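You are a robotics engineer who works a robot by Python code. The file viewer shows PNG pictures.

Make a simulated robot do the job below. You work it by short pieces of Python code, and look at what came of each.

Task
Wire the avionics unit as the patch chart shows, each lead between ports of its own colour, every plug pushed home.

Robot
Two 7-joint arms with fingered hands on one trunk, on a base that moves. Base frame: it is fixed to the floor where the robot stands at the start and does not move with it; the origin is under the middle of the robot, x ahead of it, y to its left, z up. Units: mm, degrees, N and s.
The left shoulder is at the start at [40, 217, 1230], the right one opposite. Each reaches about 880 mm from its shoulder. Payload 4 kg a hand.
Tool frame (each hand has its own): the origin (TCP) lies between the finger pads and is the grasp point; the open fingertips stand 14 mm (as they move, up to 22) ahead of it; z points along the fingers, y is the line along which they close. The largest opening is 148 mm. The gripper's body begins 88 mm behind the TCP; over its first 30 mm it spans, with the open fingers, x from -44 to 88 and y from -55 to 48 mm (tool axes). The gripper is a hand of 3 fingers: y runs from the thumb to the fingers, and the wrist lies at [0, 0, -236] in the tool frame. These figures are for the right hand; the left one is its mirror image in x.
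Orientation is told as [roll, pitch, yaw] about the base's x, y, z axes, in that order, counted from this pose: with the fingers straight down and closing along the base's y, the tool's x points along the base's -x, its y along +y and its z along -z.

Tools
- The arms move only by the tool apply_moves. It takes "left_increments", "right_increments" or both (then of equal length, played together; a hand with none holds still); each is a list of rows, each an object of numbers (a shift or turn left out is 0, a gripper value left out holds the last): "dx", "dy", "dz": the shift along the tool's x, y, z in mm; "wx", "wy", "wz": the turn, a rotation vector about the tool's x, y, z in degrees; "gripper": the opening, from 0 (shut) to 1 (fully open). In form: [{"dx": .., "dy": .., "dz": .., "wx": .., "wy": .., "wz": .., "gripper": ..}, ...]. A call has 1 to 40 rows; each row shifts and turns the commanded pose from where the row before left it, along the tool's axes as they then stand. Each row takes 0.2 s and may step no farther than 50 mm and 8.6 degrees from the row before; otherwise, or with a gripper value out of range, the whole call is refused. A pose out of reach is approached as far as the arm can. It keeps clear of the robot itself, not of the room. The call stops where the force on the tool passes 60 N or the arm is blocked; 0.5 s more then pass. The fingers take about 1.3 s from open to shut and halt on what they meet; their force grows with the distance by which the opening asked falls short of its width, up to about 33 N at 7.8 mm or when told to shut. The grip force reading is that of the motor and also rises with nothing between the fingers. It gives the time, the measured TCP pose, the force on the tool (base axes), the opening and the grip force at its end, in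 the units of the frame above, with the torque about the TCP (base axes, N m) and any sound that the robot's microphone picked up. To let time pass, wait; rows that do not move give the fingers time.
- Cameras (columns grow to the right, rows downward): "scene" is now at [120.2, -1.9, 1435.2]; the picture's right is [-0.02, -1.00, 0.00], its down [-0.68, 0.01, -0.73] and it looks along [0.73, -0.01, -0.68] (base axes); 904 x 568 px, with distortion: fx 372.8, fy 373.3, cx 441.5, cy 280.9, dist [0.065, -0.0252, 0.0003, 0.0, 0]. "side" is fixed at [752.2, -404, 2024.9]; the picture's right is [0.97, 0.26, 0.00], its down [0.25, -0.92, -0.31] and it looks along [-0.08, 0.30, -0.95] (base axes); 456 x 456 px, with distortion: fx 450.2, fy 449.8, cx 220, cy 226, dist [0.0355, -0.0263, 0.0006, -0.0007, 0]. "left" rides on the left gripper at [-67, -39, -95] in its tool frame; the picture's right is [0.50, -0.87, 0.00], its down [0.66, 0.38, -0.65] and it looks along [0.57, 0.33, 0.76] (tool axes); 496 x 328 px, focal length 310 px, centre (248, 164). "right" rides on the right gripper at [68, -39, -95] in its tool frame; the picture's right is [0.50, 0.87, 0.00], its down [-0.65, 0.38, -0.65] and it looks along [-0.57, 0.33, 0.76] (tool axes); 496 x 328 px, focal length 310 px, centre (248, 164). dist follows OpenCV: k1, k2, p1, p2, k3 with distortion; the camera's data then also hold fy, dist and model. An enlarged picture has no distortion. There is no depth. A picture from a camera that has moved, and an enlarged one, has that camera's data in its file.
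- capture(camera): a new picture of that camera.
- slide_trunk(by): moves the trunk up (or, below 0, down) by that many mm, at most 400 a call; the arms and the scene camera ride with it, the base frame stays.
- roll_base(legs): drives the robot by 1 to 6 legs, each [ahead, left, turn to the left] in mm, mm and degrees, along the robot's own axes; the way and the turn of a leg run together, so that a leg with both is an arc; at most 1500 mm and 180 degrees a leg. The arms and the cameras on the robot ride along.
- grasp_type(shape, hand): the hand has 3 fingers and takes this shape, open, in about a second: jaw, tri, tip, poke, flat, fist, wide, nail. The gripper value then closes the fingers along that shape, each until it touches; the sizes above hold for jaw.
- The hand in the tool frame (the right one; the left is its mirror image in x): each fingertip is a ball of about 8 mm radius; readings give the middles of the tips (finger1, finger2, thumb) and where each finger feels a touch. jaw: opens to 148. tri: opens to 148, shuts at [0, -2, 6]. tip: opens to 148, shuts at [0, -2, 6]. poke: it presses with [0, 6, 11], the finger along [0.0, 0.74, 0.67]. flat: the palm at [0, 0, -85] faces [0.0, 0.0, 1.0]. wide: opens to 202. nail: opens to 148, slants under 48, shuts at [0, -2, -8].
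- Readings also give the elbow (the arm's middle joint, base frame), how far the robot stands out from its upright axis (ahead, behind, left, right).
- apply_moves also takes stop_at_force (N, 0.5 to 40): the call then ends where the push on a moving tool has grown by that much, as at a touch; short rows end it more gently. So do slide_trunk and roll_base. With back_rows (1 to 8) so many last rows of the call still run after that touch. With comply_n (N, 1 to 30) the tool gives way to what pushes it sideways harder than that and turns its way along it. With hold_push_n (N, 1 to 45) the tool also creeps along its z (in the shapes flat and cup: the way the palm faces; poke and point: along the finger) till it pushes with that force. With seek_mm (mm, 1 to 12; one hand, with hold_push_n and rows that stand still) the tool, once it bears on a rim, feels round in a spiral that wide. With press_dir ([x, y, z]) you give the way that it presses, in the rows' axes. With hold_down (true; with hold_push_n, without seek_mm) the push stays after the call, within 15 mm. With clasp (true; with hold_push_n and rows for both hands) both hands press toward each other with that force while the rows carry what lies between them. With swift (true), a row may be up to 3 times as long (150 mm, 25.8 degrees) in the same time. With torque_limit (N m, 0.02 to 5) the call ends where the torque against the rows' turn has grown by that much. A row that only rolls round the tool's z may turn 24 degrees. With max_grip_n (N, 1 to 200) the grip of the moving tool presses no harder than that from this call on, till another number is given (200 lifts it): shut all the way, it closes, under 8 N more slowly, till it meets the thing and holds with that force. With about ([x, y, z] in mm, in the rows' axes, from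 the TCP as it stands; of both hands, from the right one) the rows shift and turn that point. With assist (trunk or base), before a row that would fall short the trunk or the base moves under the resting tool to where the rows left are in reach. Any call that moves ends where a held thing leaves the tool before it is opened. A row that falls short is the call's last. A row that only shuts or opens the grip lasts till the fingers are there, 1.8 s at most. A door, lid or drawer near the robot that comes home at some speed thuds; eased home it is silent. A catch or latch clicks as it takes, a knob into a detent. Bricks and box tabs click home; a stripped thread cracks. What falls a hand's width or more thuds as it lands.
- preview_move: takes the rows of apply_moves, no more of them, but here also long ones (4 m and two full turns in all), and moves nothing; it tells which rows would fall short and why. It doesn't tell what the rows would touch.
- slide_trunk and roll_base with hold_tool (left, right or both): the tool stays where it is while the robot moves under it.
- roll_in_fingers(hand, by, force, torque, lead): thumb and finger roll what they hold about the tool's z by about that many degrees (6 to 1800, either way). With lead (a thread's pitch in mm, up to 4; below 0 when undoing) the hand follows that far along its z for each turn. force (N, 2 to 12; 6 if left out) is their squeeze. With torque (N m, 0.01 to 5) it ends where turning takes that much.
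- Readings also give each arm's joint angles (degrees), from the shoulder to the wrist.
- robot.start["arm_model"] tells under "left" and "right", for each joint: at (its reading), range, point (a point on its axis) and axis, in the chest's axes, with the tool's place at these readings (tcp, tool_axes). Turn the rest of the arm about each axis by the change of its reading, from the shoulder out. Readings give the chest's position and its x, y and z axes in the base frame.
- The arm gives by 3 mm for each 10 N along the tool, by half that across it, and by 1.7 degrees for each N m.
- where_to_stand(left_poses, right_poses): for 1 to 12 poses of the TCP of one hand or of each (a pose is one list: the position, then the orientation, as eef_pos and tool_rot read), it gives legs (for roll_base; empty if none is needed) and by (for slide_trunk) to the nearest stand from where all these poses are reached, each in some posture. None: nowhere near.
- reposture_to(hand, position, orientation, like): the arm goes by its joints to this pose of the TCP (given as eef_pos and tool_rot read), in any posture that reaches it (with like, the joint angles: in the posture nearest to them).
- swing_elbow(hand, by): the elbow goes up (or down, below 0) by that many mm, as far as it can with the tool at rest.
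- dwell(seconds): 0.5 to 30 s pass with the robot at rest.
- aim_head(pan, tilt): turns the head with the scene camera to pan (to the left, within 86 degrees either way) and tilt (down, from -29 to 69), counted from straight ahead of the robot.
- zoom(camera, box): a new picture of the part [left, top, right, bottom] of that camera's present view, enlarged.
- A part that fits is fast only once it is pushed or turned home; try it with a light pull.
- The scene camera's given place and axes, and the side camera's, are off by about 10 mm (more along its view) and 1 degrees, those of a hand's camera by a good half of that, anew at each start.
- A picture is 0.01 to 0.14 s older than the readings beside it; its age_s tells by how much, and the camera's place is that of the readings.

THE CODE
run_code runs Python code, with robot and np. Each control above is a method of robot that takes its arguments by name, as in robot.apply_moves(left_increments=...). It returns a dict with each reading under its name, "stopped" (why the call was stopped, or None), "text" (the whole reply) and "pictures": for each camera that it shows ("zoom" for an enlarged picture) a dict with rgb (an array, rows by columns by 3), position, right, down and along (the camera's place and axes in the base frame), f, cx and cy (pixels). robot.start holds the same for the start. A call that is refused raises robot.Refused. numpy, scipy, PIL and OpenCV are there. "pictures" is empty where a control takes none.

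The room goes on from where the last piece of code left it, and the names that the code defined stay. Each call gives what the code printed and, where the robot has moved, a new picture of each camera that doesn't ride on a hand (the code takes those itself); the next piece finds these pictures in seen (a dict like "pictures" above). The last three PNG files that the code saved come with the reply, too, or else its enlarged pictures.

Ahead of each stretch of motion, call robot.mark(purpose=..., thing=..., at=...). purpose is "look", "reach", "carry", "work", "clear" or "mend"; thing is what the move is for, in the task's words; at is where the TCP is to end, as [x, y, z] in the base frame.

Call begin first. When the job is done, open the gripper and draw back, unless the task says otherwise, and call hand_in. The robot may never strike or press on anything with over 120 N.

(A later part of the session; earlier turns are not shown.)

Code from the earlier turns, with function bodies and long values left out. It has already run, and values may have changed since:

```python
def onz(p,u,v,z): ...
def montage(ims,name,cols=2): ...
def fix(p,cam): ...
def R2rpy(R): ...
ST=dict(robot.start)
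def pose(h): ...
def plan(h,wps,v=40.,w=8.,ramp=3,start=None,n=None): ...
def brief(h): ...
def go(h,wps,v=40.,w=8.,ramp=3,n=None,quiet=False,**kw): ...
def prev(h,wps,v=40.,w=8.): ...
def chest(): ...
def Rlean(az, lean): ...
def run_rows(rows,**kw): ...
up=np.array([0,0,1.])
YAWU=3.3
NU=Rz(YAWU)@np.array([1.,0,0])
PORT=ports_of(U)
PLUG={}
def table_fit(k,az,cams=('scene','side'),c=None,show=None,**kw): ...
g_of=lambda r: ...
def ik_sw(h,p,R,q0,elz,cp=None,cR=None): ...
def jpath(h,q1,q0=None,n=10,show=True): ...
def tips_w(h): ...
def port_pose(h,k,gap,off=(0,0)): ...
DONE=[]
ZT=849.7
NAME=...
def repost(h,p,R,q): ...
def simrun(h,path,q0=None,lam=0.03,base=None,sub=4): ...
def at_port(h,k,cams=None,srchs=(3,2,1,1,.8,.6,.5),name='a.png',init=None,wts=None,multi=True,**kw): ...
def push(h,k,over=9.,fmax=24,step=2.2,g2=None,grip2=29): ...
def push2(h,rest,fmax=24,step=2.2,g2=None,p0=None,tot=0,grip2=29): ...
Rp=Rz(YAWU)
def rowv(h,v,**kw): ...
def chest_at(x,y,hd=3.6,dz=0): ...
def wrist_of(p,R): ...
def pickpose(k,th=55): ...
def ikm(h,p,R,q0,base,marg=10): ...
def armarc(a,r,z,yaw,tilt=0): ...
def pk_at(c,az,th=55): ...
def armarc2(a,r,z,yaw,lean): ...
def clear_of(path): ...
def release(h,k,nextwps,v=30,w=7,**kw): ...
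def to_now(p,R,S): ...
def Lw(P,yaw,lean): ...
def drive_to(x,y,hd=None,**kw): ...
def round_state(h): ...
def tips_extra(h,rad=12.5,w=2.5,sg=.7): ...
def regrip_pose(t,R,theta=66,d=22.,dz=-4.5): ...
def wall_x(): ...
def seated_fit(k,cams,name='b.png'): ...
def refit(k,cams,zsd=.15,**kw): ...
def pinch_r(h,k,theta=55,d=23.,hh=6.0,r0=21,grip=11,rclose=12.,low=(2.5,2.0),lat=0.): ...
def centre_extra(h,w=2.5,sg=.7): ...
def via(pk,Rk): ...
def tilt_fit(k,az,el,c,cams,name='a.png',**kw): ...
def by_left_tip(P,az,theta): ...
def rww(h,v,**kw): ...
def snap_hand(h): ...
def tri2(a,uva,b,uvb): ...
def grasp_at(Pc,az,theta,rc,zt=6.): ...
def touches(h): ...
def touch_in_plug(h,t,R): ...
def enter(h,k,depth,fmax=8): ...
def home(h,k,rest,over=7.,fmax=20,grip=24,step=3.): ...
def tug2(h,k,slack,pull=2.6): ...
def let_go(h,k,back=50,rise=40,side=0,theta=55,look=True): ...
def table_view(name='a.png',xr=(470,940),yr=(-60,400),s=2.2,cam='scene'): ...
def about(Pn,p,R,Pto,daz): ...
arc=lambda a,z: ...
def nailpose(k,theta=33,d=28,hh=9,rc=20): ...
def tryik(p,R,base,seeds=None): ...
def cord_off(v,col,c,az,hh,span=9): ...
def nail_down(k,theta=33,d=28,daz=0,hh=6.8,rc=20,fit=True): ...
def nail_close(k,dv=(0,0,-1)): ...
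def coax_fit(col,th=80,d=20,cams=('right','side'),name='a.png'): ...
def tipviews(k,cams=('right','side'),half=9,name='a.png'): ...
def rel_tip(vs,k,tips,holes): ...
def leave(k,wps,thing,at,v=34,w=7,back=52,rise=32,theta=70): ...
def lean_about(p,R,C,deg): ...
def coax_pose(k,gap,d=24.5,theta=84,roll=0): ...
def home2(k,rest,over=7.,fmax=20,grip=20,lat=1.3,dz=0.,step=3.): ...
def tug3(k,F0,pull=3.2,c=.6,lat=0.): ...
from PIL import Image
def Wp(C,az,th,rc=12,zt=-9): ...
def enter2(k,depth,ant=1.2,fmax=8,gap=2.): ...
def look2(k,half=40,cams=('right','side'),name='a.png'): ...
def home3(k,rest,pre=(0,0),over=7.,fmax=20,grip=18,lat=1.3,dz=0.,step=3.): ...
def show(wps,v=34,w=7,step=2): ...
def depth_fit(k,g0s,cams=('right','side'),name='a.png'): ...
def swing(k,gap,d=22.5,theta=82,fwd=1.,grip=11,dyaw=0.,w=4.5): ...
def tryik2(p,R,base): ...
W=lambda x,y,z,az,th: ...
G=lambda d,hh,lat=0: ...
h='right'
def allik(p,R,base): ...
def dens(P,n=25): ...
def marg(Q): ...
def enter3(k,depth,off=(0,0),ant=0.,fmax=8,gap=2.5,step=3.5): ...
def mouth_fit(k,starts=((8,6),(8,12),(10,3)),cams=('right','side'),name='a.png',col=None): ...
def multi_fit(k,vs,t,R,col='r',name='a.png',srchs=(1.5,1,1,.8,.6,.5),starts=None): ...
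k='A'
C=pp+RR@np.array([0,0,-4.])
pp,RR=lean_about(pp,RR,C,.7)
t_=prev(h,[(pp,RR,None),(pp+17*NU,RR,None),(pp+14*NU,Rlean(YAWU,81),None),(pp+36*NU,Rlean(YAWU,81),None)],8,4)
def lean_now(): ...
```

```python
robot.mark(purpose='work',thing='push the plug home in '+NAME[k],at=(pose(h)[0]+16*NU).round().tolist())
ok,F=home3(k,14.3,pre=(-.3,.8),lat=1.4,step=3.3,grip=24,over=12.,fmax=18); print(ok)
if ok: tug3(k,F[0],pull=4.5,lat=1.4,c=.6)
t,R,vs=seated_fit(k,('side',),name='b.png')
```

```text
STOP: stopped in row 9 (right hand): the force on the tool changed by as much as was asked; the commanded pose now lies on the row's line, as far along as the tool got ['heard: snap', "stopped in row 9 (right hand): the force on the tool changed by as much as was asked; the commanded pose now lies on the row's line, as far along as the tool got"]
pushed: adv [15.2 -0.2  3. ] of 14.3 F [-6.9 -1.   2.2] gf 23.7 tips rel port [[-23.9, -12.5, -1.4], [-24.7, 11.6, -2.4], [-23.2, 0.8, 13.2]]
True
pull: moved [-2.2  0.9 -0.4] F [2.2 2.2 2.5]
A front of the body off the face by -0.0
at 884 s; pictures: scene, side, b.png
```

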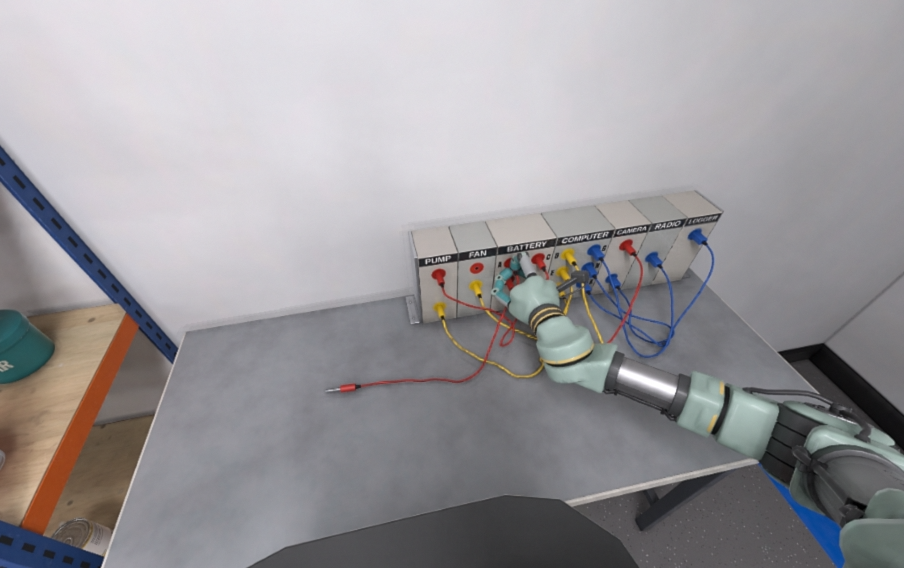

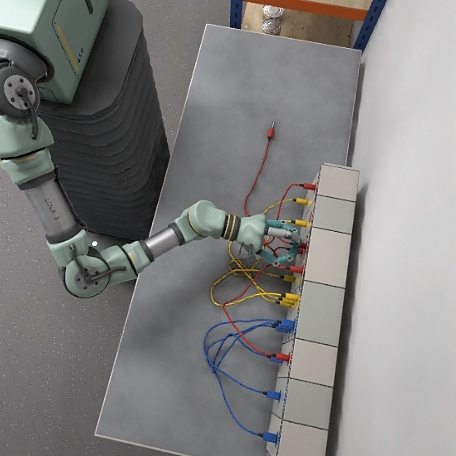

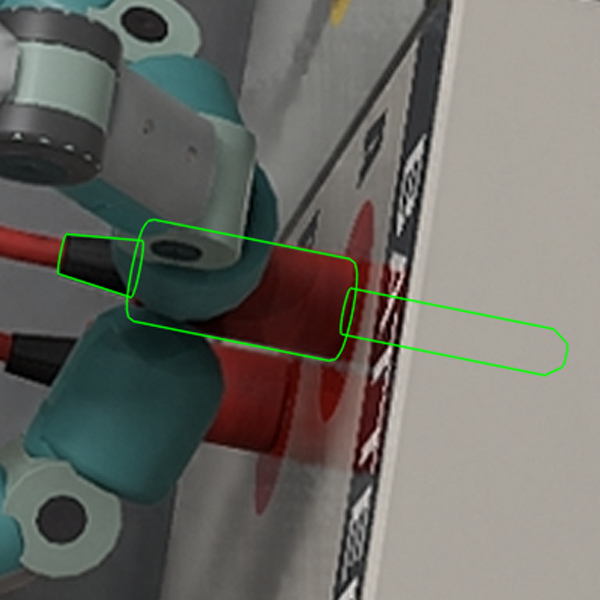

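```python
p0=pose(h)[0]; run_rows({h:[rowv(h,[-1.5,-.3,0])]+[dict(dx=0.)]*3}); print((Rp.T@(pose(h)[0]-p0)).round(1),(Rp.T@np.array(ST[h+'_mean force'])).round(1))
seated_fit('A',('side',),name=None);
pS=fix(robot.capture(camera='side')['pictures']['side'],'side'); c=onz(pS,270,135,ZT+7); print(c.round())
k='R3b'; ims=table_fit(k,84,('side','scene'),c=c,usepin=True,srchs=(6,5,4,3,2,1,.6,.5),prior=[20,20,.1,.01,.01,30]); montage(ims,'a.png',2)
gp,gR=nailpose(k,d=26.3); print(allik(gp,gR,chest()))
```

```text
[-2.  -0.3  0.4] [3.8 2.6 2. ]
A front of the body off the face by -0.0
[724. 278. 857.]
fit t [725.23 298.69 856.97] az/el/roll [89.28  0.    0.  ] n [(99, 45, 23), (156, 113, 40)] rms 0.4 sd [0.07 0.05 0.08 0.01 0.01 0.14] {}
{(1, -1): (31, [60, 8, -90, 64, -109, 53, -52], [577.0, -63.0, 1147.0]), (-1, 1): (27, [73, 5, -119, 64, 122, -32, 145], [606.0, -42.0, 1212.0]), (1, 1): (0, [31, -23, 3, 64, 157, 108, -112], [451.0, 95.0, 1056.0])}
at 886 s; pictures: scene, side, a.png
```

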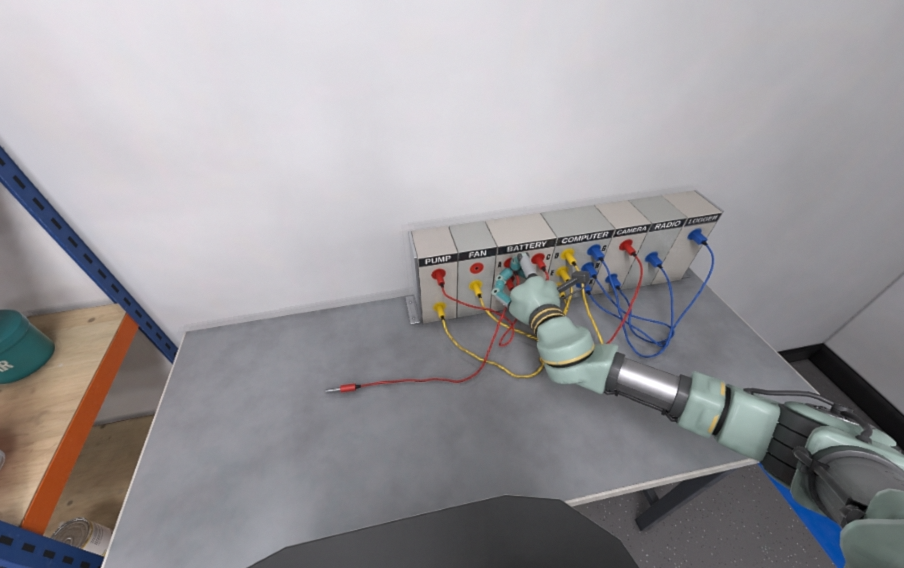

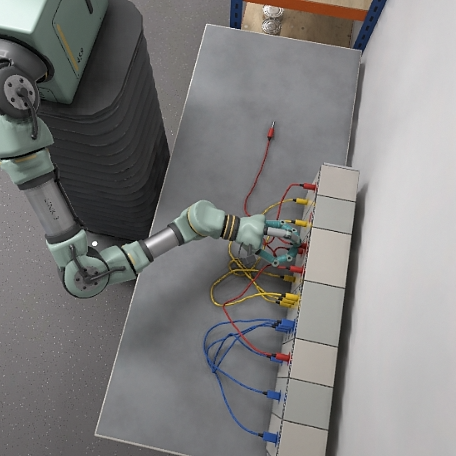

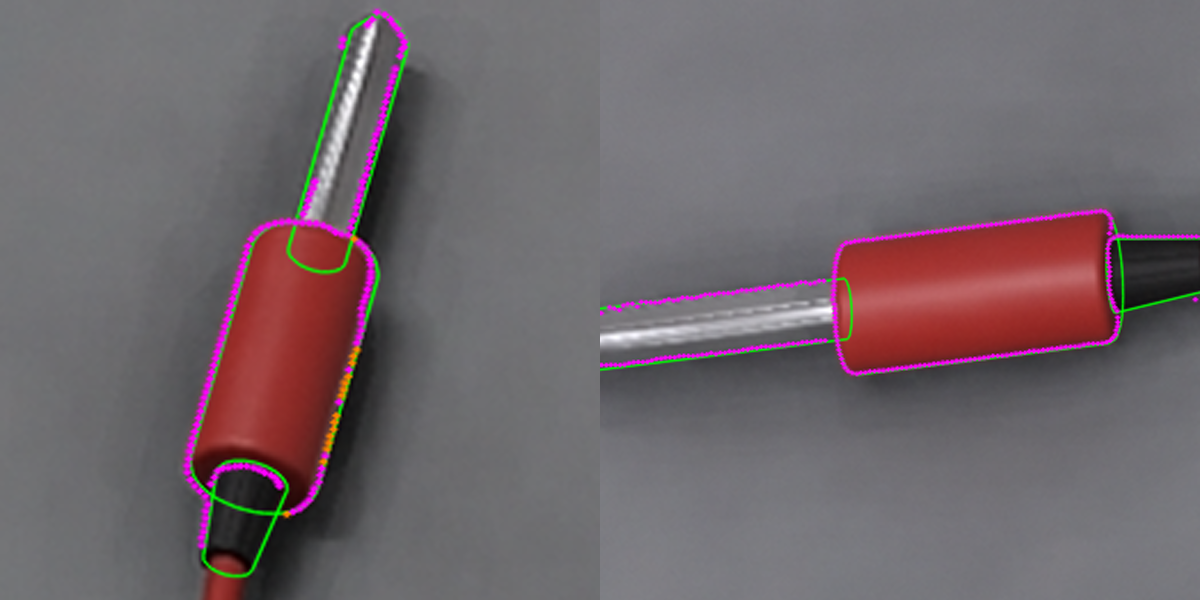

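```python
DONE.append('A')
Cg=PORT['FANr']-(29.2+13+22)*NU
def carry4(l1,l2,l3): return [Wp([725,272,884],87,39),Wp([722,235,940],74,l1),Wp([728,160,1005],50,l2),Wp([760,60,1035],20,l3),Wp(Cg+[-12,6,18],6,53),Wp(Cg+[0,0,3],3.6,50)]
for elz in (1160,1190,1220):
    q0,e,el=ik_sw(h,gp,gR,np.array([60,8,-90,64,-109,53,-52.]),elz); print('elbow',elz,np.round(q0))
    for ls in [(48,56,56),(52,62,60),(56,68,64),(60,74,68)]:
        path2=plan(h,carry4(*ls),32,7.6,start=(gp,gR)); Q2,Er2,El2=simrun(h,path2,q0=q0)
        Q3,Er3,El3=simrun(h,plan(h,[Wp(Cg+22*NU,3.6,43),Wp(Cg+24*NU,3.6,82),Wp(Cg+40*NU,3.6,82)],10,5,start=path2[-1][:2]),q0=Q2[-1])
        print('  ',ls,len(path2),'err',Er2.max().round(1),'marg',marg(Q2).round(),'max dq',np.abs(np.diff(Q2,axis=0)).max().round(),'min|q6|',np.abs(Q2[:,5]).min().round(),Q2[-1].round(),El2[-1].round(),'| port',Er3.max().round(1),marg(Q3).round())
```

```text
elbow 1160 [  63.    8.  -96.   64. -103.   48.  -50.]
   (48, 56, 56) 16 err 185.5 marg 0.0 max dq 16.0 min|q6| 37.0 [  97.   31. -136.  113. -164.   71.  101.] [ 589. -213. 1344.] | port 327.5 0.0
   (52, 62, 60) 17 err 206.0 marg 0.0 max dq 19.0 min|q6| 33.0 [  93.   34. -130.  113. -164.   72.   95.] [ 583. -227. 1326.] | port 327.5 0.0
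   (56, 68, 64) 17 err 212.3 marg 0.0 max dq 23.0 min|q6| 29.0 [  87.   38. -120.  113. -164.   76.   85.] [ 570. -246. 1294.] | port 327.5 0.0
   (60, 74, 68) 18 err 221.1 marg 0.0 max dq 27.0 min|q6| 24.0 [  83.   40. -114.  113. -164.   77.   80.] [ 562. -253. 1277.] | port 327.5 0.0
elbow 1190 [  69.    7. -109.   64.  -88.   39.  -49.]
   (48, 56, 56) 16 err 185.7 marg 0.0 max dq 25.0 min|q6| 22.0 [  98.   30. -138.  113. -164.   70.  104.] [ 592. -207. 1351.] | port 327.5 0.0
   (52, 62, 60) 17 err 207.4 marg 0.0 max dq 24.0 min|q6| 20.0 [  94.   33. -132.  113. -164.   72.   96.] [ 584. -224. 1330.] | port 327.5 0.0
   (56, 68, 64) 17 err 213.3 marg 0.0 max dq 22.0 min|q6| 16.0 [  87.   38. -120.  113. -164.   75.   85.] [ 570. -245. 1296.] | port 327.5 0.0
   (60, 74, 68) 18 err 221.1 marg 0.0 max dq 26.0 min|q6| 13.0 [  83.   40. -114.  113. -164.   77.   80.] [ 563. -253. 1278.] | port 327.5 0.0
elbow 1220 [  75.    4. -122.   64.  -69.   29.  -53.]
   (48, 56, 56) 16 err 19.8 marg 0.0 max dq 21.0 min|q6| 7.0 [ 102.   25. -147.  111.   32.  -66.  -30.] [ 602. -177. 1376.] | port 3.0 0.0
   (52, 62, 60) 17 err 0.0 marg 2.0 max dq 19.0 min|q6| 2.0 [ 100.   28. -143.  111.   33.  -67.  -34.] [ 597. -192. 1364.] | port 0.0 2.0
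   (56, 68, 64) 17 err 0.0 marg 11.0 max dq 16.0 min|q6| 7.0 [  92.   34. -130.  111.   36.  -71.  -46.] [ 583. -226. 1325.] | port 0.0 16.0
   (60, 74, 68) 18 err 0.0 marg 22.0 max dq 15.0 min|q6| 2.0 [  82.   40. -114.  111.   38.  -75.  -58.] [ 564. -250. 1279.] | port 0.0 32.0
at 886 s; pictures: none, as the robot has not moved
```

```python
import itertools
def carry5(a1,l1,a2,l2,a3,l3,y2): return [Wp([725,272,884],88,40),Wp([722,238,942],a1,l1),Wp([722,y2,1005],a2,l2),Wp([755,50,1036],a3,l3),Wp(Cg+[-12,4,18],7,54),Wp(Cg+[0,0,3],3.6,50)]
Q0={e:ik_sw(h,gp,gR,np.array([66,8,-100,64,-95,44,-50.]),e)[0] for e in (1175,1195,1215)}
res=[]
for a1,l1,a2,l2,a3,l3,y2 in [(86,56,74,68,38,66,150),(86,60,74,72,38,68,150),(88,56,82,66,45,68,130),(88,58,84,70,48,72,130),(84,62,66,72,30,66,160),(88,54,84,64,55,68,120),(88,60,80,74,42,72,140)]:
    path2=plan(h,carry5(a1,l1,a2,l2,a3,l3,y2),32,7.6,start=(gp,gR)); s=''
    for e,q0 in Q0.items():
        Q2,Er2,El2=simrun(h,path2,q0=q0); s+=' | %d: err %.0f marg %.0f dq %.0f el %.0f'%(e,Er2.max(),marg(Q2),np.abs(np.diff(Q2,axis=0)).max(),El2[-1][2])
    print((a1,l1,a2,l2,a3,l3,y2),len(path2),s)
```

```text
(86, 56, 74, 68, 38, 66, 150) 20  | 1175: err 184 marg 0 dq 36 el 1280 | 1195: err 0 marg 17 dq 26 el 1317 | 1215: err 0 marg 22 dq 16 el 1301
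(86, 60, 74, 72, 38, 68, 150) 20  | 1175: err 0 marg 22 dq 29 el 1304 | 1195: err 0 marg 24 dq 18 el 1289 | 1215: err 0 marg 24 dq 15 el 1273
(88, 56, 82, 66, 45, 68, 130) 21  | 1175: err 185 marg 0 dq 41 el 1276 | 1195: err 0 marg 18 dq 26 el 1316 | 1215: err 0 marg 24 dq 17 el 1298
(88, 58, 84, 70, 48, 72, 130) 22  | 1175: err 0 marg 25 dq 31 el 1292 | 1195: err 0 marg 25 dq 18 el 1275 | 1215: err 0 marg 25 dq 15 el 1257
(84, 62, 66, 72, 30, 66, 160) 19  | 1175: err 187 marg 0 dq 36 el 1273 | 1195: err 0 marg 22 dq 20 el 1288 | 1215: err 0 marg 22 dq 15 el 1272
(88, 54, 84, 64, 55, 68, 120) 22  | 1175: err 184 marg 0 dq 39 el 1279 | 1195: err 0 marg 17 dq 24 el 1318 | 1215: err 0 marg 23 dq 15 el 1299
(88, 60, 80, 74, 42, 72, 140) 21  | 1175: err 0 marg 24 dq 28 el 1275 | 1195: err 0 marg 24 dq 19 el 1259 | 1215: err 0 marg 24 dq 15 el 1242
at 886 s; pictures: none, as the robot has not moved
```

```python
hov=gp+[0,0,36]
p,R=pose(h); az0=np.degrees(np.arctan2(R[1,2],R[0,2]))
wl=[(np.array([762.,-45,1068]),Rlean(16,64),g_of(27))]
r=prev(h,[(p-22*NU+6*up,R,None),(p-50*NU+36*up,Rlean(az0,70),None)]+wl,26,6)
if 'every row is in reach' in r:
    leave('A',wl,'free plug of the red lead from BATTERY A',hov,v=26,w=6,back=50,rise=36)
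    ims=refit(k,('side','scene'),usepin=True,zsd=.1); gp,gR=nailpose(k,d=26.3); hov=gp+[0,0,36]
    q1,e,el=ik_sw(h,hov,gR,np.array([76,5,-122,68,-69,31,-53.]),1248); print(q1.round(),e.round(2),el.round())
    out=jpath(h,q1,n=8); print([(p_+R_@[68,-39,-95]).round().tolist() for p_,R_ in out])
    Qd,Ed,Eld=simrun(h,plan(h,[(gp,gR,None)],8,7,start=(hov,gR)),q0=q1); print(' at pick',Qd[-1].round(),Eld[-1].round())
    seated_fit('A',('side',));
```

```text
9 rows: every row is in reach
right fingertips at the last pose, as now bent (base frame): [[757.0, -62.0, 1065.0], [750.0, -38.0, 1066.0], [758.0, -48.0, 1080.0]]
right t 889.9 pos [ 762.9  -46.7 1067.1] rpy [-63.6  -0.2 105.8] F [-0.3  1.   0.2] M [-0.01 -0.02 -0.03] open 37.0 gf 0.0
   q [ 38.  59. -60. 130.  23. -66. -95.] elbow [ 418. -353. 1176.] tips [[23.8, 14.0, -8.1], [-23.1, 12.9, -7.8], [0.4, -27.3, -8.1]] {}
fit t [725.17 298.65 856.93] az/el/roll [89.52  0.    0.  ] n [(100, 42, 22), (156, 110, 41)] rms 0.36 sd [0.06 0.05 0.08 0.01 0.01 0.13] {}
[  79.    6. -122.   70.  -72.   30.  -47.] 0.0 [ 617.  -48. 1248.]
0.0 tcp [ 757.  -47. 1070.] z [ 0.86  0.25 -0.44] thumb [0.42 0.12 0.9 ] wrist [ 554. -105. 1174.] elbow [ 416. -348. 1177.]
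0.1 tcp [ 784.   19. 1067.] z [ 0.86  0.39 -0.34] thumb [0.36 0.02 0.93] wrist [ 582.  -74. 1147.] elbow [ 450. -319. 1162.]
0.2 tcp [ 794.   92. 1064.] z [ 0.8   0.55 -0.25] thumb [ 0.32 -0.02  0.95] wrist [ 606.  -37. 1123.] elbow [ 483. -286. 1155.]
0.4 tcp [ 788.  166. 1056.] z [ 0.68  0.7  -0.2 ] thumb [ 0.29 -0.01  0.96] wrist [ 627.    0. 1104.] elbow [ 516. -251. 1156.]
0.5 tcp [ 768.  233. 1040.] z [ 0.52  0.83 -0.21] thumb [0.28 0.07 0.96] wrist [ 646.   38. 1089.] elbow [ 546. -212. 1164.]
0.6 tcp [ 740.  285. 1010.] z [ 0.32  0.9  -0.29] thumb [0.25 0.21 0.94] wrist [ 664.   73. 1079.] elbow [ 572. -172. 1178.]
0.8 tcp [715. 312. 970.] z [ 0.14  0.88 -0.45] thumb [0.2  0.42 0.89] wrist [ 682.  104. 1075.] elbow [ 593. -131. 1197.]
0.9 tcp [706. 312. 927.] z [ 0.02  0.76 -0.64] thumb [0.11 0.64 0.76] wrist [ 702.  132. 1079.] elbow [ 608.  -90. 1221.]
1.0 tcp [725. 285. 893.] z [ 0.    0.54 -0.84] thumb [0.01 0.84 0.54] wrist [ 724.  157. 1091.] elbow [ 617.  -48. 1248.]
[[711.0, -131.0, 1146.0], [742.0, -80.0, 1127.0], [766.0, -18.0, 1112.0], [780.0, 50.0, 1098.0], [785.0, 119.0, 1083.0], [781.0, 182.0, 1064.0], [775.0, 230.0, 1039.0], [776.0, 258.0, 1013.0], [793.0, 265.0, 994.0]]
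 at pick [  74.    4. -120.   64.  -72.   31.  -52.] [ 608.  -40. 1216.]
A front of the body off the face by 0.1
at 890 s; pictures: scene, side, b.png
```

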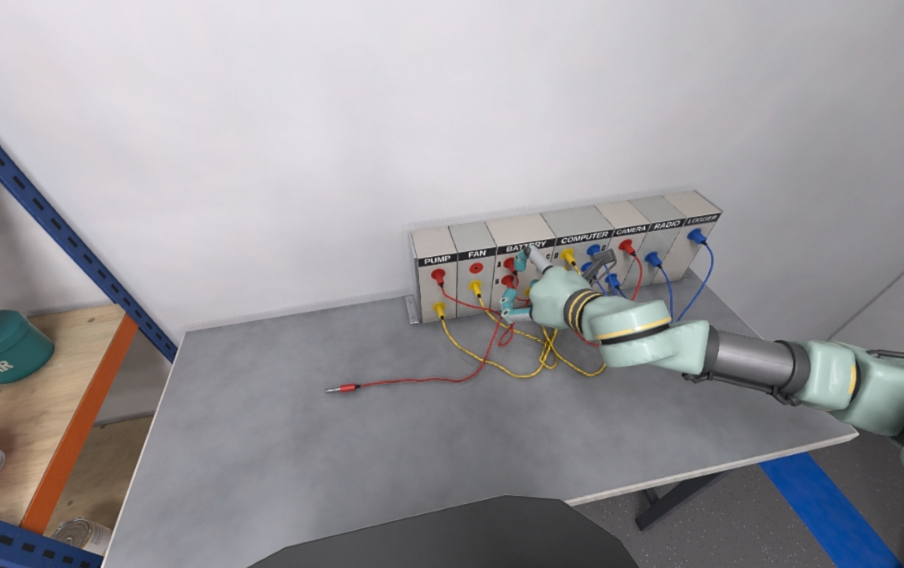

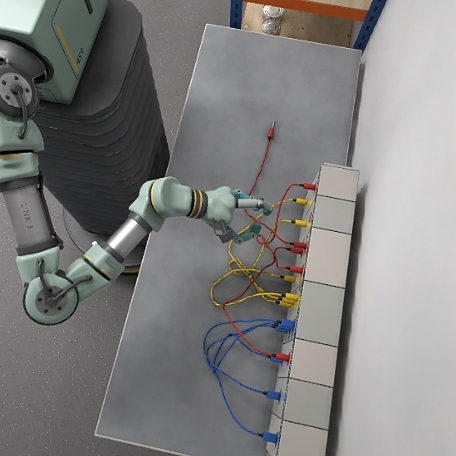

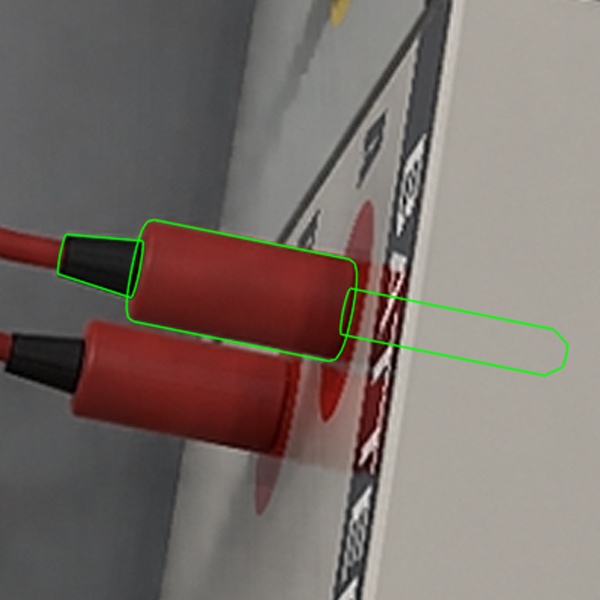

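```python
q1,e,el=ik_sw(h,hov,gR,q1,1252)
robot.mark(purpose='reach',thing='free plug of the red lead from BATTERY A',at=gp.round().tolist())
repost(h,hov,gR,q1)
ims=refit(k,(h,),usepin=True,zsd=.05); montage(ims,'a.png',1)
```

```text
right t 893.7 pos [725.3 284.4 892.8] rpy [-32.9  -0.3 179.5] F [0.  0.5 0.1] M [-0.01  0.02 -0.03] open 37.0 gf 0.1
   q [  81.    6. -124.   72.  -71.   28.  -45.] elbow [ 625.  -53. 1256.] tips [[23.8, 14.0, -8.1], [-23.1, 12.9, -7.8], [0.4, -27.3, -8.1]] {}
fit t [725.96 297.82 856.71] az/el/roll [89.27  0.   -0.  ] n [(126, 65, 2)] rms 0.37 sd [0.04 0.04 0.05 0.01 0.01 0.09] {}
at 894 s; pictures: scene, side, a.png
```

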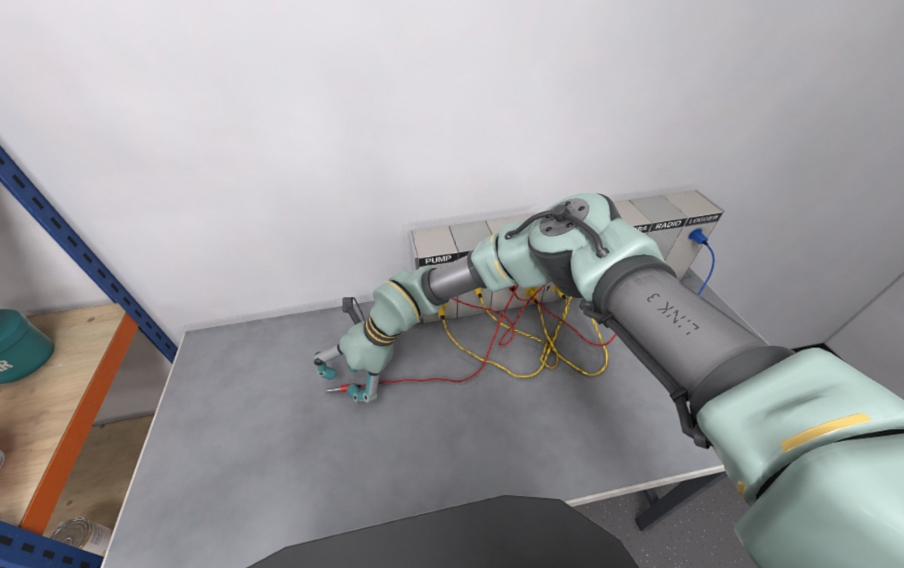

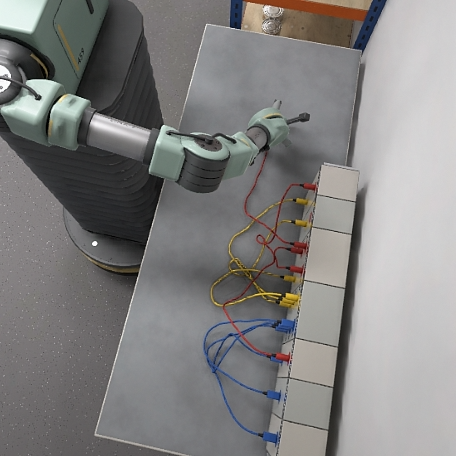

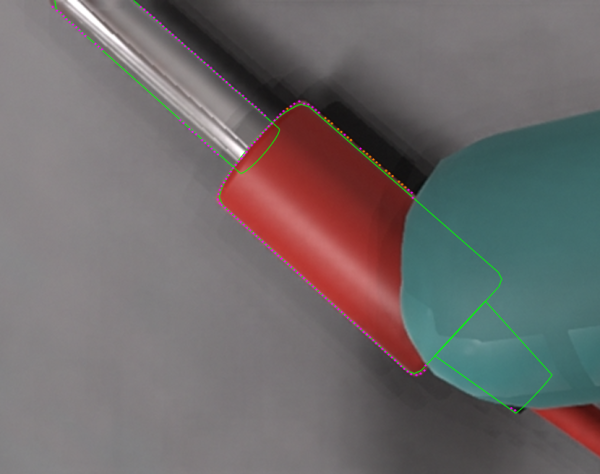

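```python
nail_down(k,d=26.5,fit=False,hh=7.4)
montage(refit(k,(h,),usepin=True,zsd=.05),'a.png',1); t,R=PLUG[k]; tp=(tips_w(h)-t)@R; print(tp.round(1))
```

```text
right t 896.0 pos [726.6 285.  858.1] rpy [-32.8   0.1 179.4] F [ 0.  -0.8  1.7] M [-0.02  0.   -0.05] open 22.9 gf 0.0
   q [  76.    5. -123.   66.  -71.   29.  -50.] elbow [ 616.  -46. 1219.] tips [[16.8, 8.7, -7.7], [-17.3, 8.6, -7.8], [-0.1, -18.9, -7.6]] {'right_touch': [[35.0, 25.2, -6.8], [-35.3, 25.4, -6.7], None]}
  tip [16.8, 8.7, -7.7] h 10.2 touch offset ([18.2, 16.5, 0.9], 'h', np.float64(0.5))
  tip [-17.3, 8.6, -7.8] h 10.3 touch offset ([-18.0, 16.8, 1.1], 'h', np.float64(0.2))
  tip [-0.1, -18.9, -7.6] h 25.0 touch offset None
tips in plug frame [[-24.3, -17.6, 3.2], [-24.3, 16.5, 3.3], [-1.0, -0.7, 18.0]]
fit t [726.94 297.31 856.74] az/el/roll [90.49  0.    0.  ] n [(118, 43, 38)] rms 0.4 sd [0.05 0.04 0.05 0.01 0.01 0.1 ] {}
[[-24.1 -16.1   3.2]
 [-23.4  18.    3.2]
 [ -0.5   0.3  18. ]]
at 896 s; pictures: scene, side, a.png
```

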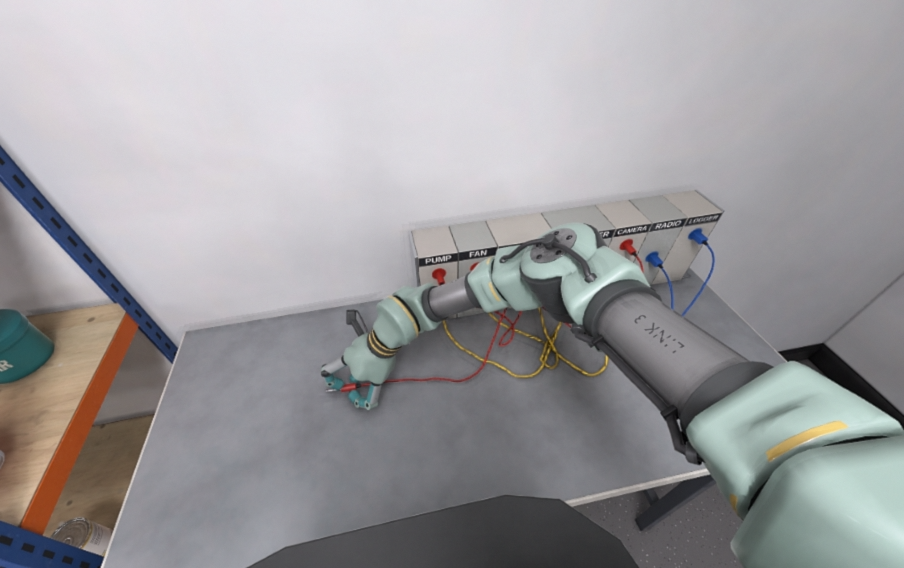

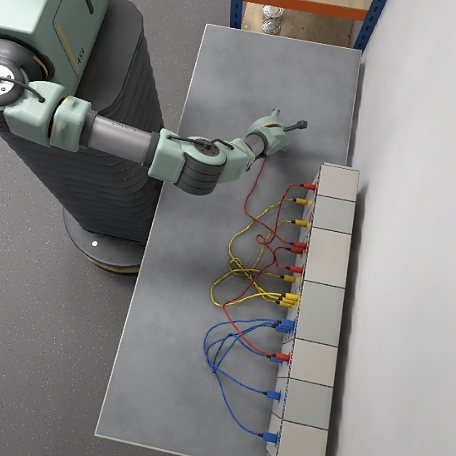

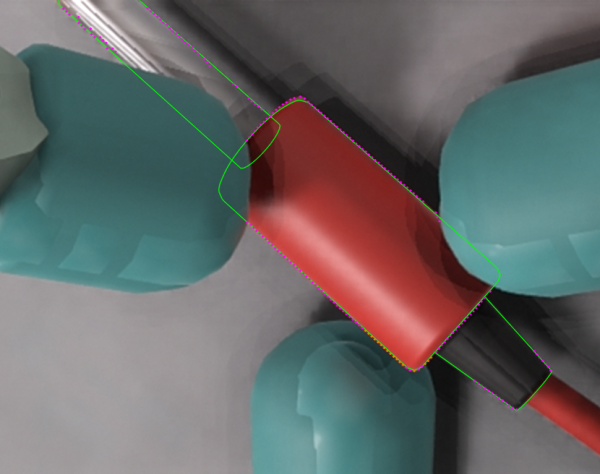

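```python
dv=R@np.array([-2.1,-.8,-1.2])
nail_close(k,dv=tuple(dv))
Cg=PORT['FANr']-(29.2+13+22)*NU
w3=carry5(86,60,74,72,38,68,150); w3[0]=Wp([726,272,884],89,40)
r=prev(h,w3,32,7.6); show(w3,32,7.6,3)
r=robot.capture(camera='right'); im=Image.fromarray(r['pictures']['right']['rgb']); im.resize((992,656),Image.LANCZOS).save('a.png')
```

```text
right t 897.1 pos [726.5 281.7 855.1] rpy [-32.8   0.1 179.4] F [0.9 0.1 3.1] M [ 0.    0.03 -0.03] open 16.3 gf 15.7
   q [  75.    5. -122.   66.  -71.   29.  -50.] elbow [ 614.  -47. 1221.] tips [[12.8, 4.7, -10.3], [-12.7, 6.4, -10.0], [-0.1, -9.8, -14.0]] {'right_touch': [[5.9, 6.7, -2.8], [-7.2, 6.9, -3.4], [-0.2, -3.3, -6.6]]}
  tip [12.8, 4.7, -10.3] h 11.5 touch offset ([-6.9, 2.0, 7.5], 'h', np.float64(4.1))
  tip [-12.7, 6.4, -10.0] h 10.3 touch offset ([5.5, 0.5, 6.6], 'h', np.float64(4.5))
  tip [-0.1, -9.8, -14.0] h 22.5 touch offset ([-0.1, 6.5, 7.4], 'h', np.float64(12.7))
touch in plug frame [[-22.9, -5.2, -2.9], [-23.1, 7.9, -2.5], [-16.4, 0.8, 5.7]]
20 rows: every row is in reach
right fingertips at the last pose, as now bent (base frame): [[809.0, -14.0, 1003.0], [807.0, 12.0, 1003.0], [814.0, -1.0, 1017.0]]
[  74.    6. -120.   65.  -70.   29.  -53.] 0.0 [ 609.  -48. 1217.]
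[  66.   20. -103.   76.  -64.   26.  -69.] 0.0 [ 587. -135. 1185.]
[ 56.  36. -85.  90. -56.  24. -81.] 0.0 [ 530. -229. 1157.]
[ 58.  50. -91. 106. -50.  -0. -67.] 0.0 [ 493. -301. 1194.]
[  75.   52. -113.  117.  -17.  -38.  -66.] 0.0 [ 508. -312. 1255.]
[  77.   48. -113.  120.   12.  -64.  -63.] 0.0 [ 528. -294. 1263.]
[  80.   41. -111.  113.   36.  -77.  -59.] 0.0 [ 557. -258. 1269.]
[  80.   41. -111.  111.   38.  -76.  -60.] 0.0
at 898 s; pictures: scene, side, a.png
```

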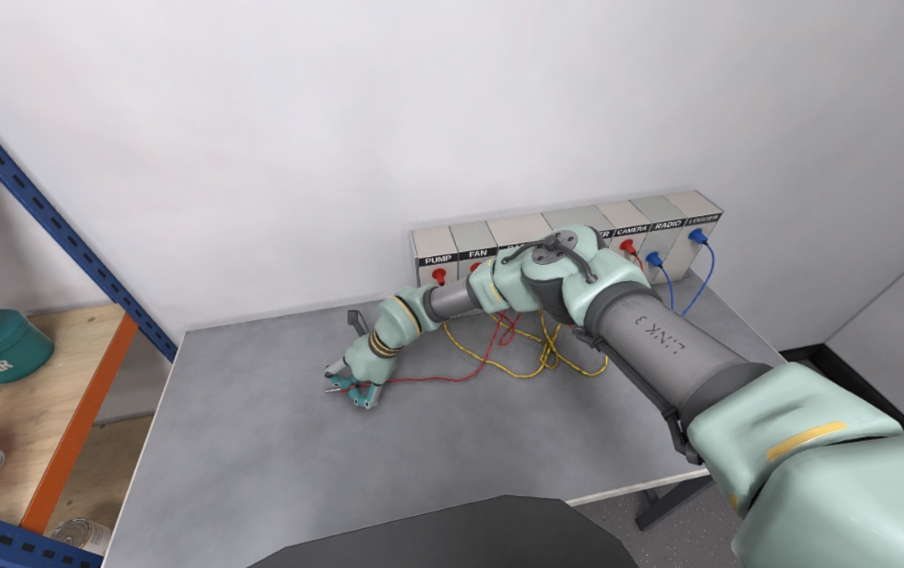

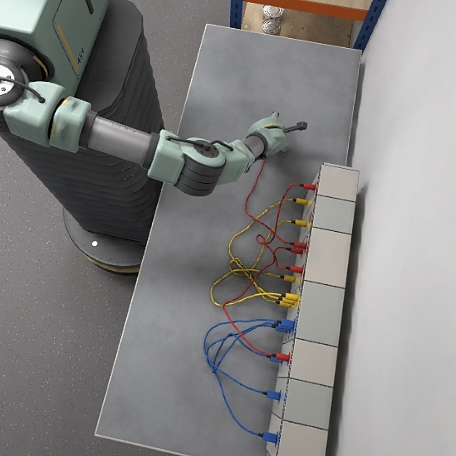

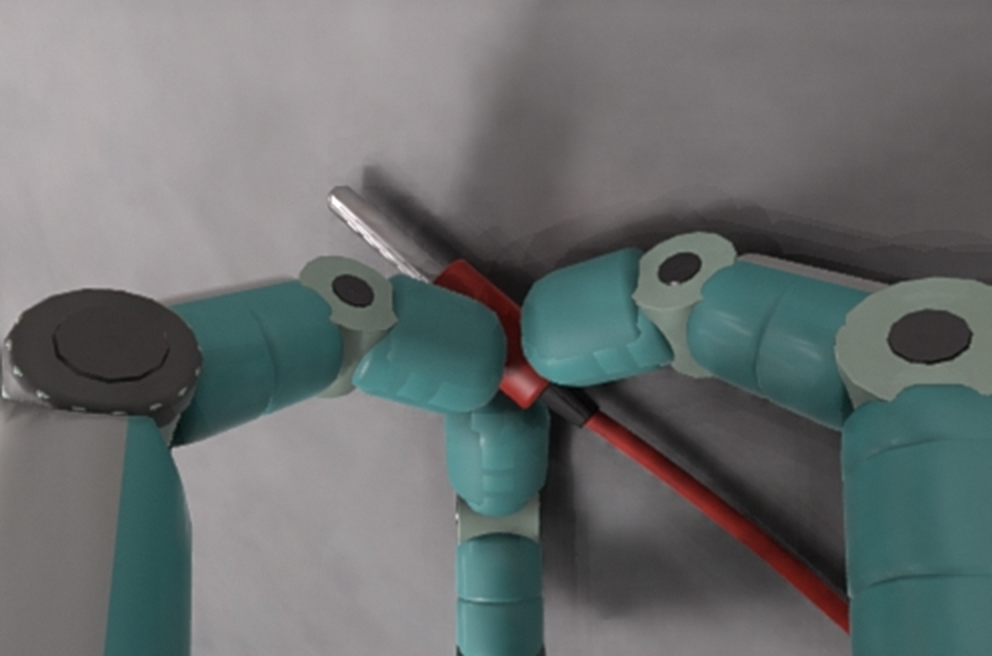

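```python
robot.mark(purpose='carry',thing='red plug to the FAN port',at=w3[-1][0].round().tolist())
go(h,[w3[0]],v=14,w=4,ramp=1.5,max_grip_n=14); touches(h)
t,R=coax_fit('r',th=42,d=19,cams=('right',),name='a.png')
```

```text
right t 899.1 pos [726.5 284.  880.1] rpy [-40.2   0.  178.8] F [ 0.3  0.  -0.3] M [-0.01 -0.03 -0.01] open 15.2 gf 13.8
   q [  74.   10. -117.   71.  -69.   26.  -54.] elbow [ 612.  -78. 1213.] tips [[12.2, 4.9, -11.1], [-12.0, 6.0, -10.7], [-0.1, -12.8, -10.1]] {'right_touch': [[5.9, 6.9, -5.5], [-7.0, 7.0, -5.6], [-0.2, -9.5, -2.3]]}
  tip [12.2, 4.9, -11.1] h 35.7 touch offset ([-6.3, 2.0, 5.6], 'h', np.float64(30.1))
  tip [-12.0, 6.0, -10.7] h 34.7 touch offset ([5.0, 1.0, 5.1], 'h', np.float64(30.2))
  tip [-0.1, -12.8, -10.1] h 46.4 touch offset ([-0.1, 3.3, 7.8], 'h', np.float64(38.3))
fit t [725.56 299.25 879.41] az/el/roll [90.4 -3.7  0. ] n [(79, 98, 28)] scores [169, 169, 169, 169, 169]
tips in plug frame [[-26.8, -12.7, 4.3], [-26.7, 11.5, 3.3], [-13.0, -0.8, 15.9]] theta 43.9
axis in tool [-0.028 -0.72   0.693] front in tool [ -1.3 -11.2  10.4]
at 899 s; pictures: scene, side, a.png
```

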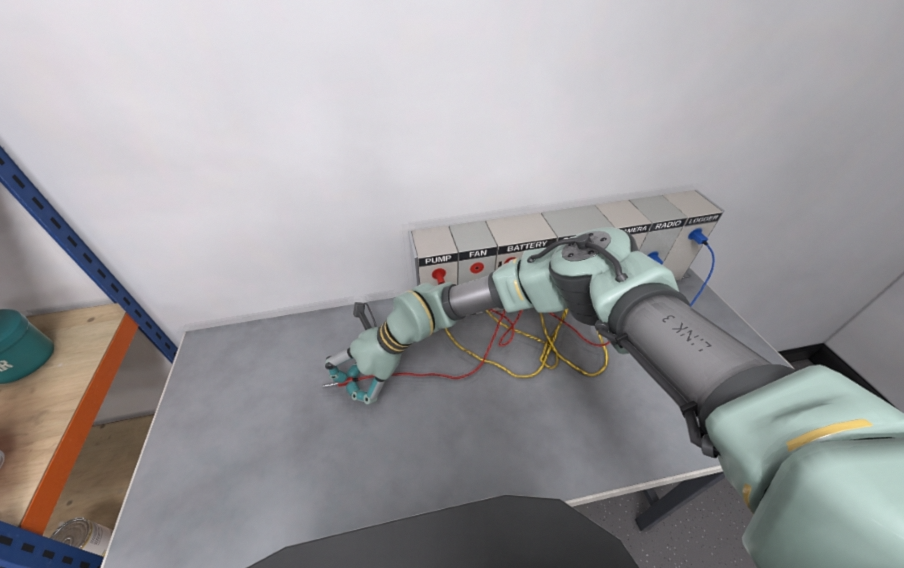

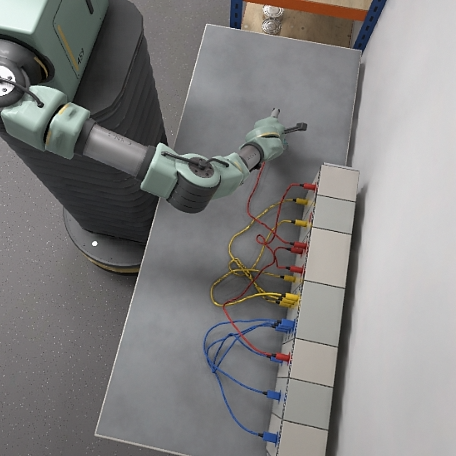

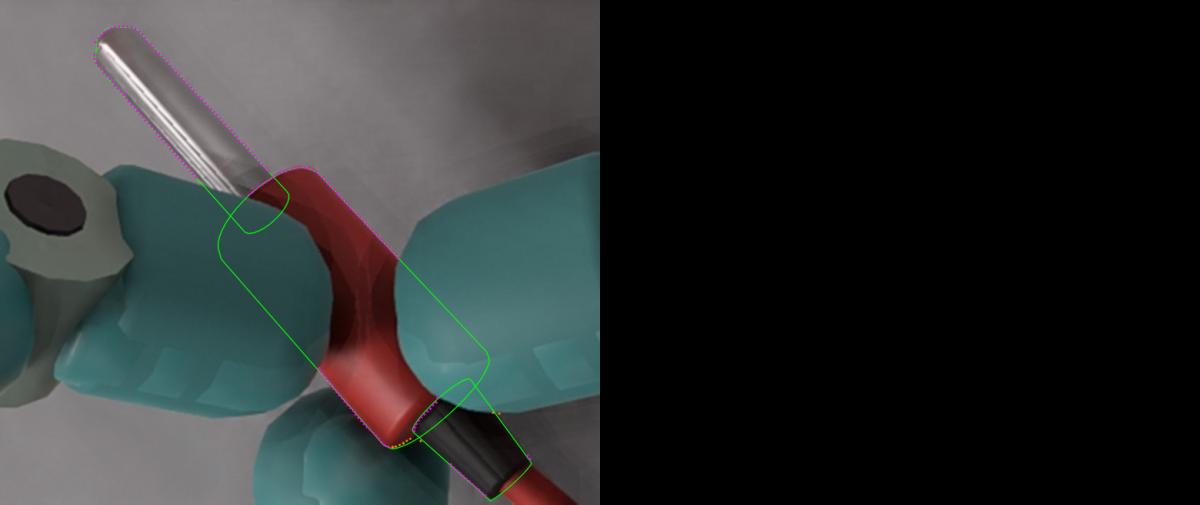

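```python
k='FANr'; w4=w3[1:]; w4[-1]=Wp(Cg+[0,0,2],3.6,48)
r=prev(h,w4,32,7.6); Q2,Er2,El2=simrun(h,plan(h,w4,32,7.6)); print(Er2.max().round(1),marg(Q2).round(),Q2[-1].round())
if 'every row is in reach' in r and Er2.max()<1:
    go(h,w4,v=32,w=7.6,ramp=3,max_grip_n=14); touches(h)
    t,R=coax_fit('r',th=46,d=18,cams=('right','side'),name=None)
    t,R,vs=at_port(h,k)
```

```text
20 rows: every row is in reach
right fingertips at the last pose, as now bent (base frame): [[808.0, -14.0, 1005.0], [806.0, 10.0, 1004.0], [820.0, -2.0, 1018.0]]
0.0 23.0 [  81.   40. -112.  111.   41.  -75.  -61.]
right t 903.5 pos [ 818.8   -0.4 1000.6] rpy [-48.1   0.   93.6] F [0.1 0.3 0.6] M [ 0.01 -0.06 -0.04] open 15.4 gf 14.5
   q [  81.   40. -112.  112.   41.  -76.  -60.] elbow [ 566. -257. 1276.] tips [[11.9, 5.6, -10.6], [-12.0, 6.0, -10.7], [-0.1, -12.8, -10.1]] {'right_touch': [[5.7, 8.0, -5.2], [-7.3, 7.0, -5.3], [-1.1, -8.2, -2.6]]}
  tip [11.9, 5.6, -10.6] h 153.8 touch offset ([-6.2, 2.4, 5.4], 'h', np.float64(148.4))
  tip [-12.0, 6.0, -10.7] h 153.6 touch offset ([4.7, 1.0, 5.4], 'h', np.float64(149.2))
  tip [-0.1, -12.8, -10.1] h 167.2 touch offset ([-1.0, 4.6, 7.5], 'h', np.float64(158.7))
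fit t [ 834.4     1.81 1000.4 ] az/el/roll [ 4.6  4.9 -0.1] n [(80, 86, 26), (42, 71, 22)] scores [236, 238, 237, 238, 236]
tips in plug frame [[-27.2, -12.7, 5.5], [-27.1, 11.2, 5.3], [-13.2, -0.9, 17.7]] theta 43.1
axis in tool [-0.017 -0.729  0.684] front in tool [ -1.2 -10.3  11.8]
right [('FANr', 0.92)] [-0.39  0.58  0.04 -0.03 -0.02 -0.01]
side [('FANr', 0.47)] [ 0.01  0.   -0.   -0.    0.    0.  ]
fit t [ 833.16    0.92 1002.79] az/el/roll [ 3.8  6.2 -0. ] n [(80, 102, 22), (50, 80, 25)] scores [263, 263, 263, 262, 261]
tips in plug frame [[-25.9, -12.2, 3.5], [-26.1, 11.7, 3.4], [-11.8, -0.3, 15.5]] theta 41.9
FANr tip (gap,left,up) [10.71  0.8   5.5 ] yaw/pitch/roll [ 0.2  6.2 -0. ]
at 904 s; pictures: scene, side, a.png
```

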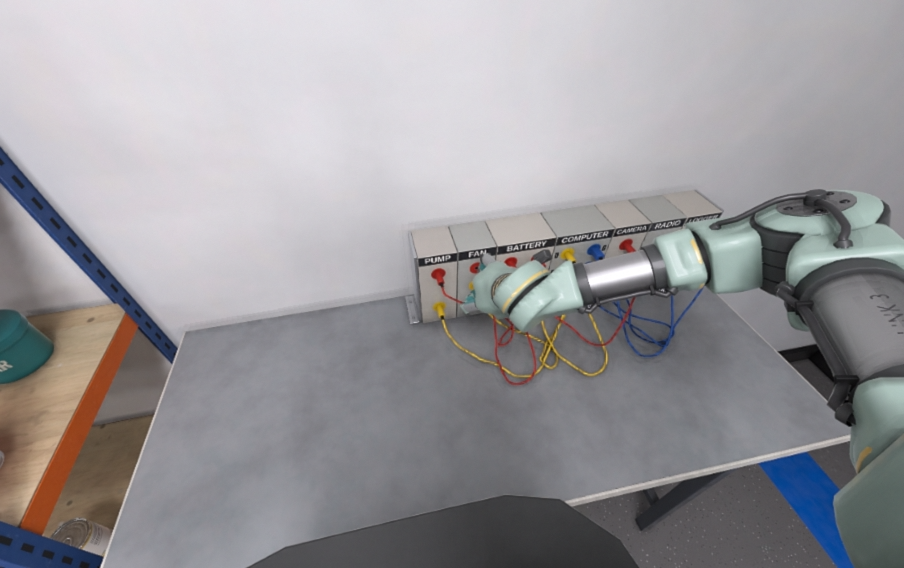

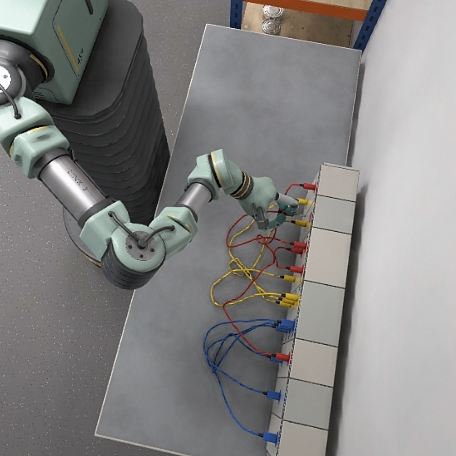

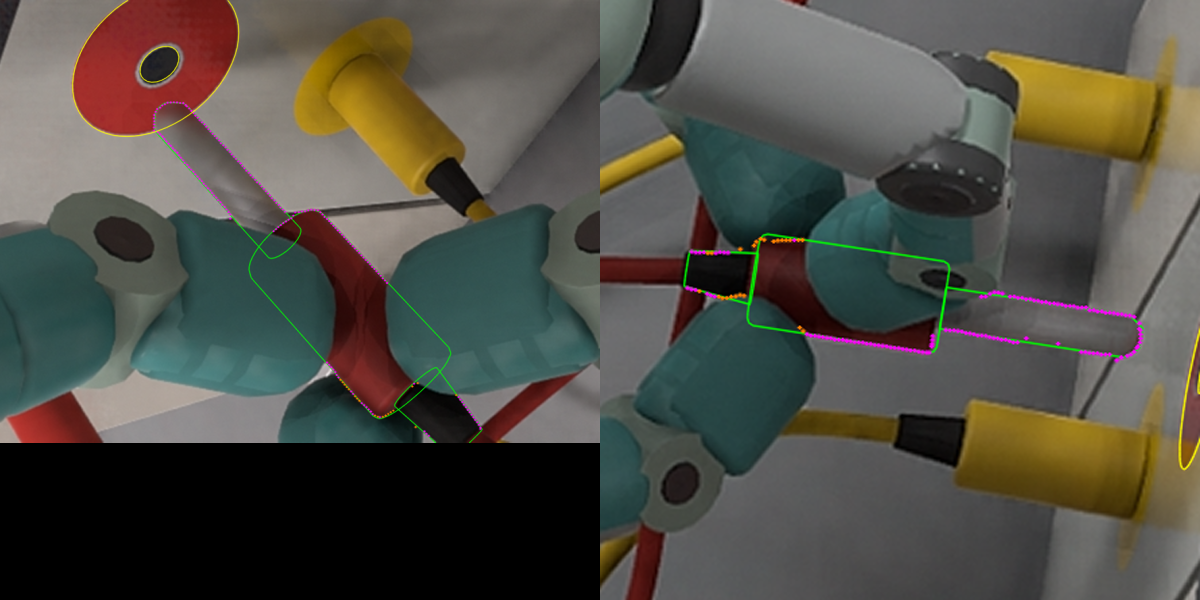

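```python
pp,RR=port_pose(h,k,5); C=pp+RR@np.array([0,0,-4.]); pp,RR=lean_about(pp,RR,C,.5); print(pp.round(1),R2rpy(RR).round(1))
t_=prev(h,[(pp,RR,None),(pp+17*NU,RR,None),(pp+14*NU,Rlean(YAWU,81),None),(pp+36*NU,Rlean(YAWU,81),None)],8,4)
if 'every row is in reach' in t_:
    go(h,[(pp,RR,None)],v=8,w=4,ramp=2); touches(h)
    t,R,vs=at_port(h,k,srchs=(2,1,1,.8,.6,.5))
```

```text
[824.2  -0.7 999.9] [-42.4  -0.   93.4]
19 rows: every row is in reach
right fingertips at the last pose, as now bent (base frame): [[849.0, -12.0, 996.0], [848.0, 12.0, 996.0], [853.0, 0.0, 1015.0]]
right t 904.5 pos [ 825.5   -1.6 1000.2] rpy [-42.4   0.2  93.5] F [ 0.1 -0.4  0. ] M [0.01 0.02 0.05] open 15.4 gf 14.5
   q [  85.   39. -112.  109.   50.  -72.  -67.] elbow [ 571. -254. 1290.] tips [[11.9, 5.6, -10.6], [-12.0, 6.0, -10.7], [-0.1, -12.8, -10.1]] {'right_touch': [[6.3, 8.0, -4.5], [-6.3, 7.6, -5.0], [-0.4, -7.6, -2.7]]}
  tip [11.9, 5.6, -10.6] h 154.6 touch offset ([-5.6, 2.4, 6.1], 'h', np.float64(148.5))
  tip [-12.0, 6.0, -10.7] h 154.3 touch offset ([5.7, 1.6, 5.7], 'h', np.float64(149.0))
  tip [-0.1, -12.8, -10.1] h 166.6 touch offset ([-0.3, 5.2, 7.4], 'h', np.float64(157.6))
right [('FANr', 0.93)] [-1.3   1.22  0.01 -0.03 -0.03 -0.01]
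side [('FANr', 0.43)] [ 0.   -0.01 -0.    0.    0.   -0.  ]
fit t [ 838.73   -0.28 1001.47] az/el/roll [ 4.3  1.2 -0.2] n [(79, 100, 20), (56, 88, 40)] scores [301, 304, 304, 302, 303]
tips in plug frame [[-24.7, -12.1, 3.3], [-24.7, 11.8, 3.1], [-10.3, -0.3, 15.0]] theta 41.2
FANr tip (gap,left,up) [ 5.07 -0.51  1.64] yaw/pitch/roll [ 0.6  1.2 -0.2]
at 905 s; pictures: scene, side, a.png
```

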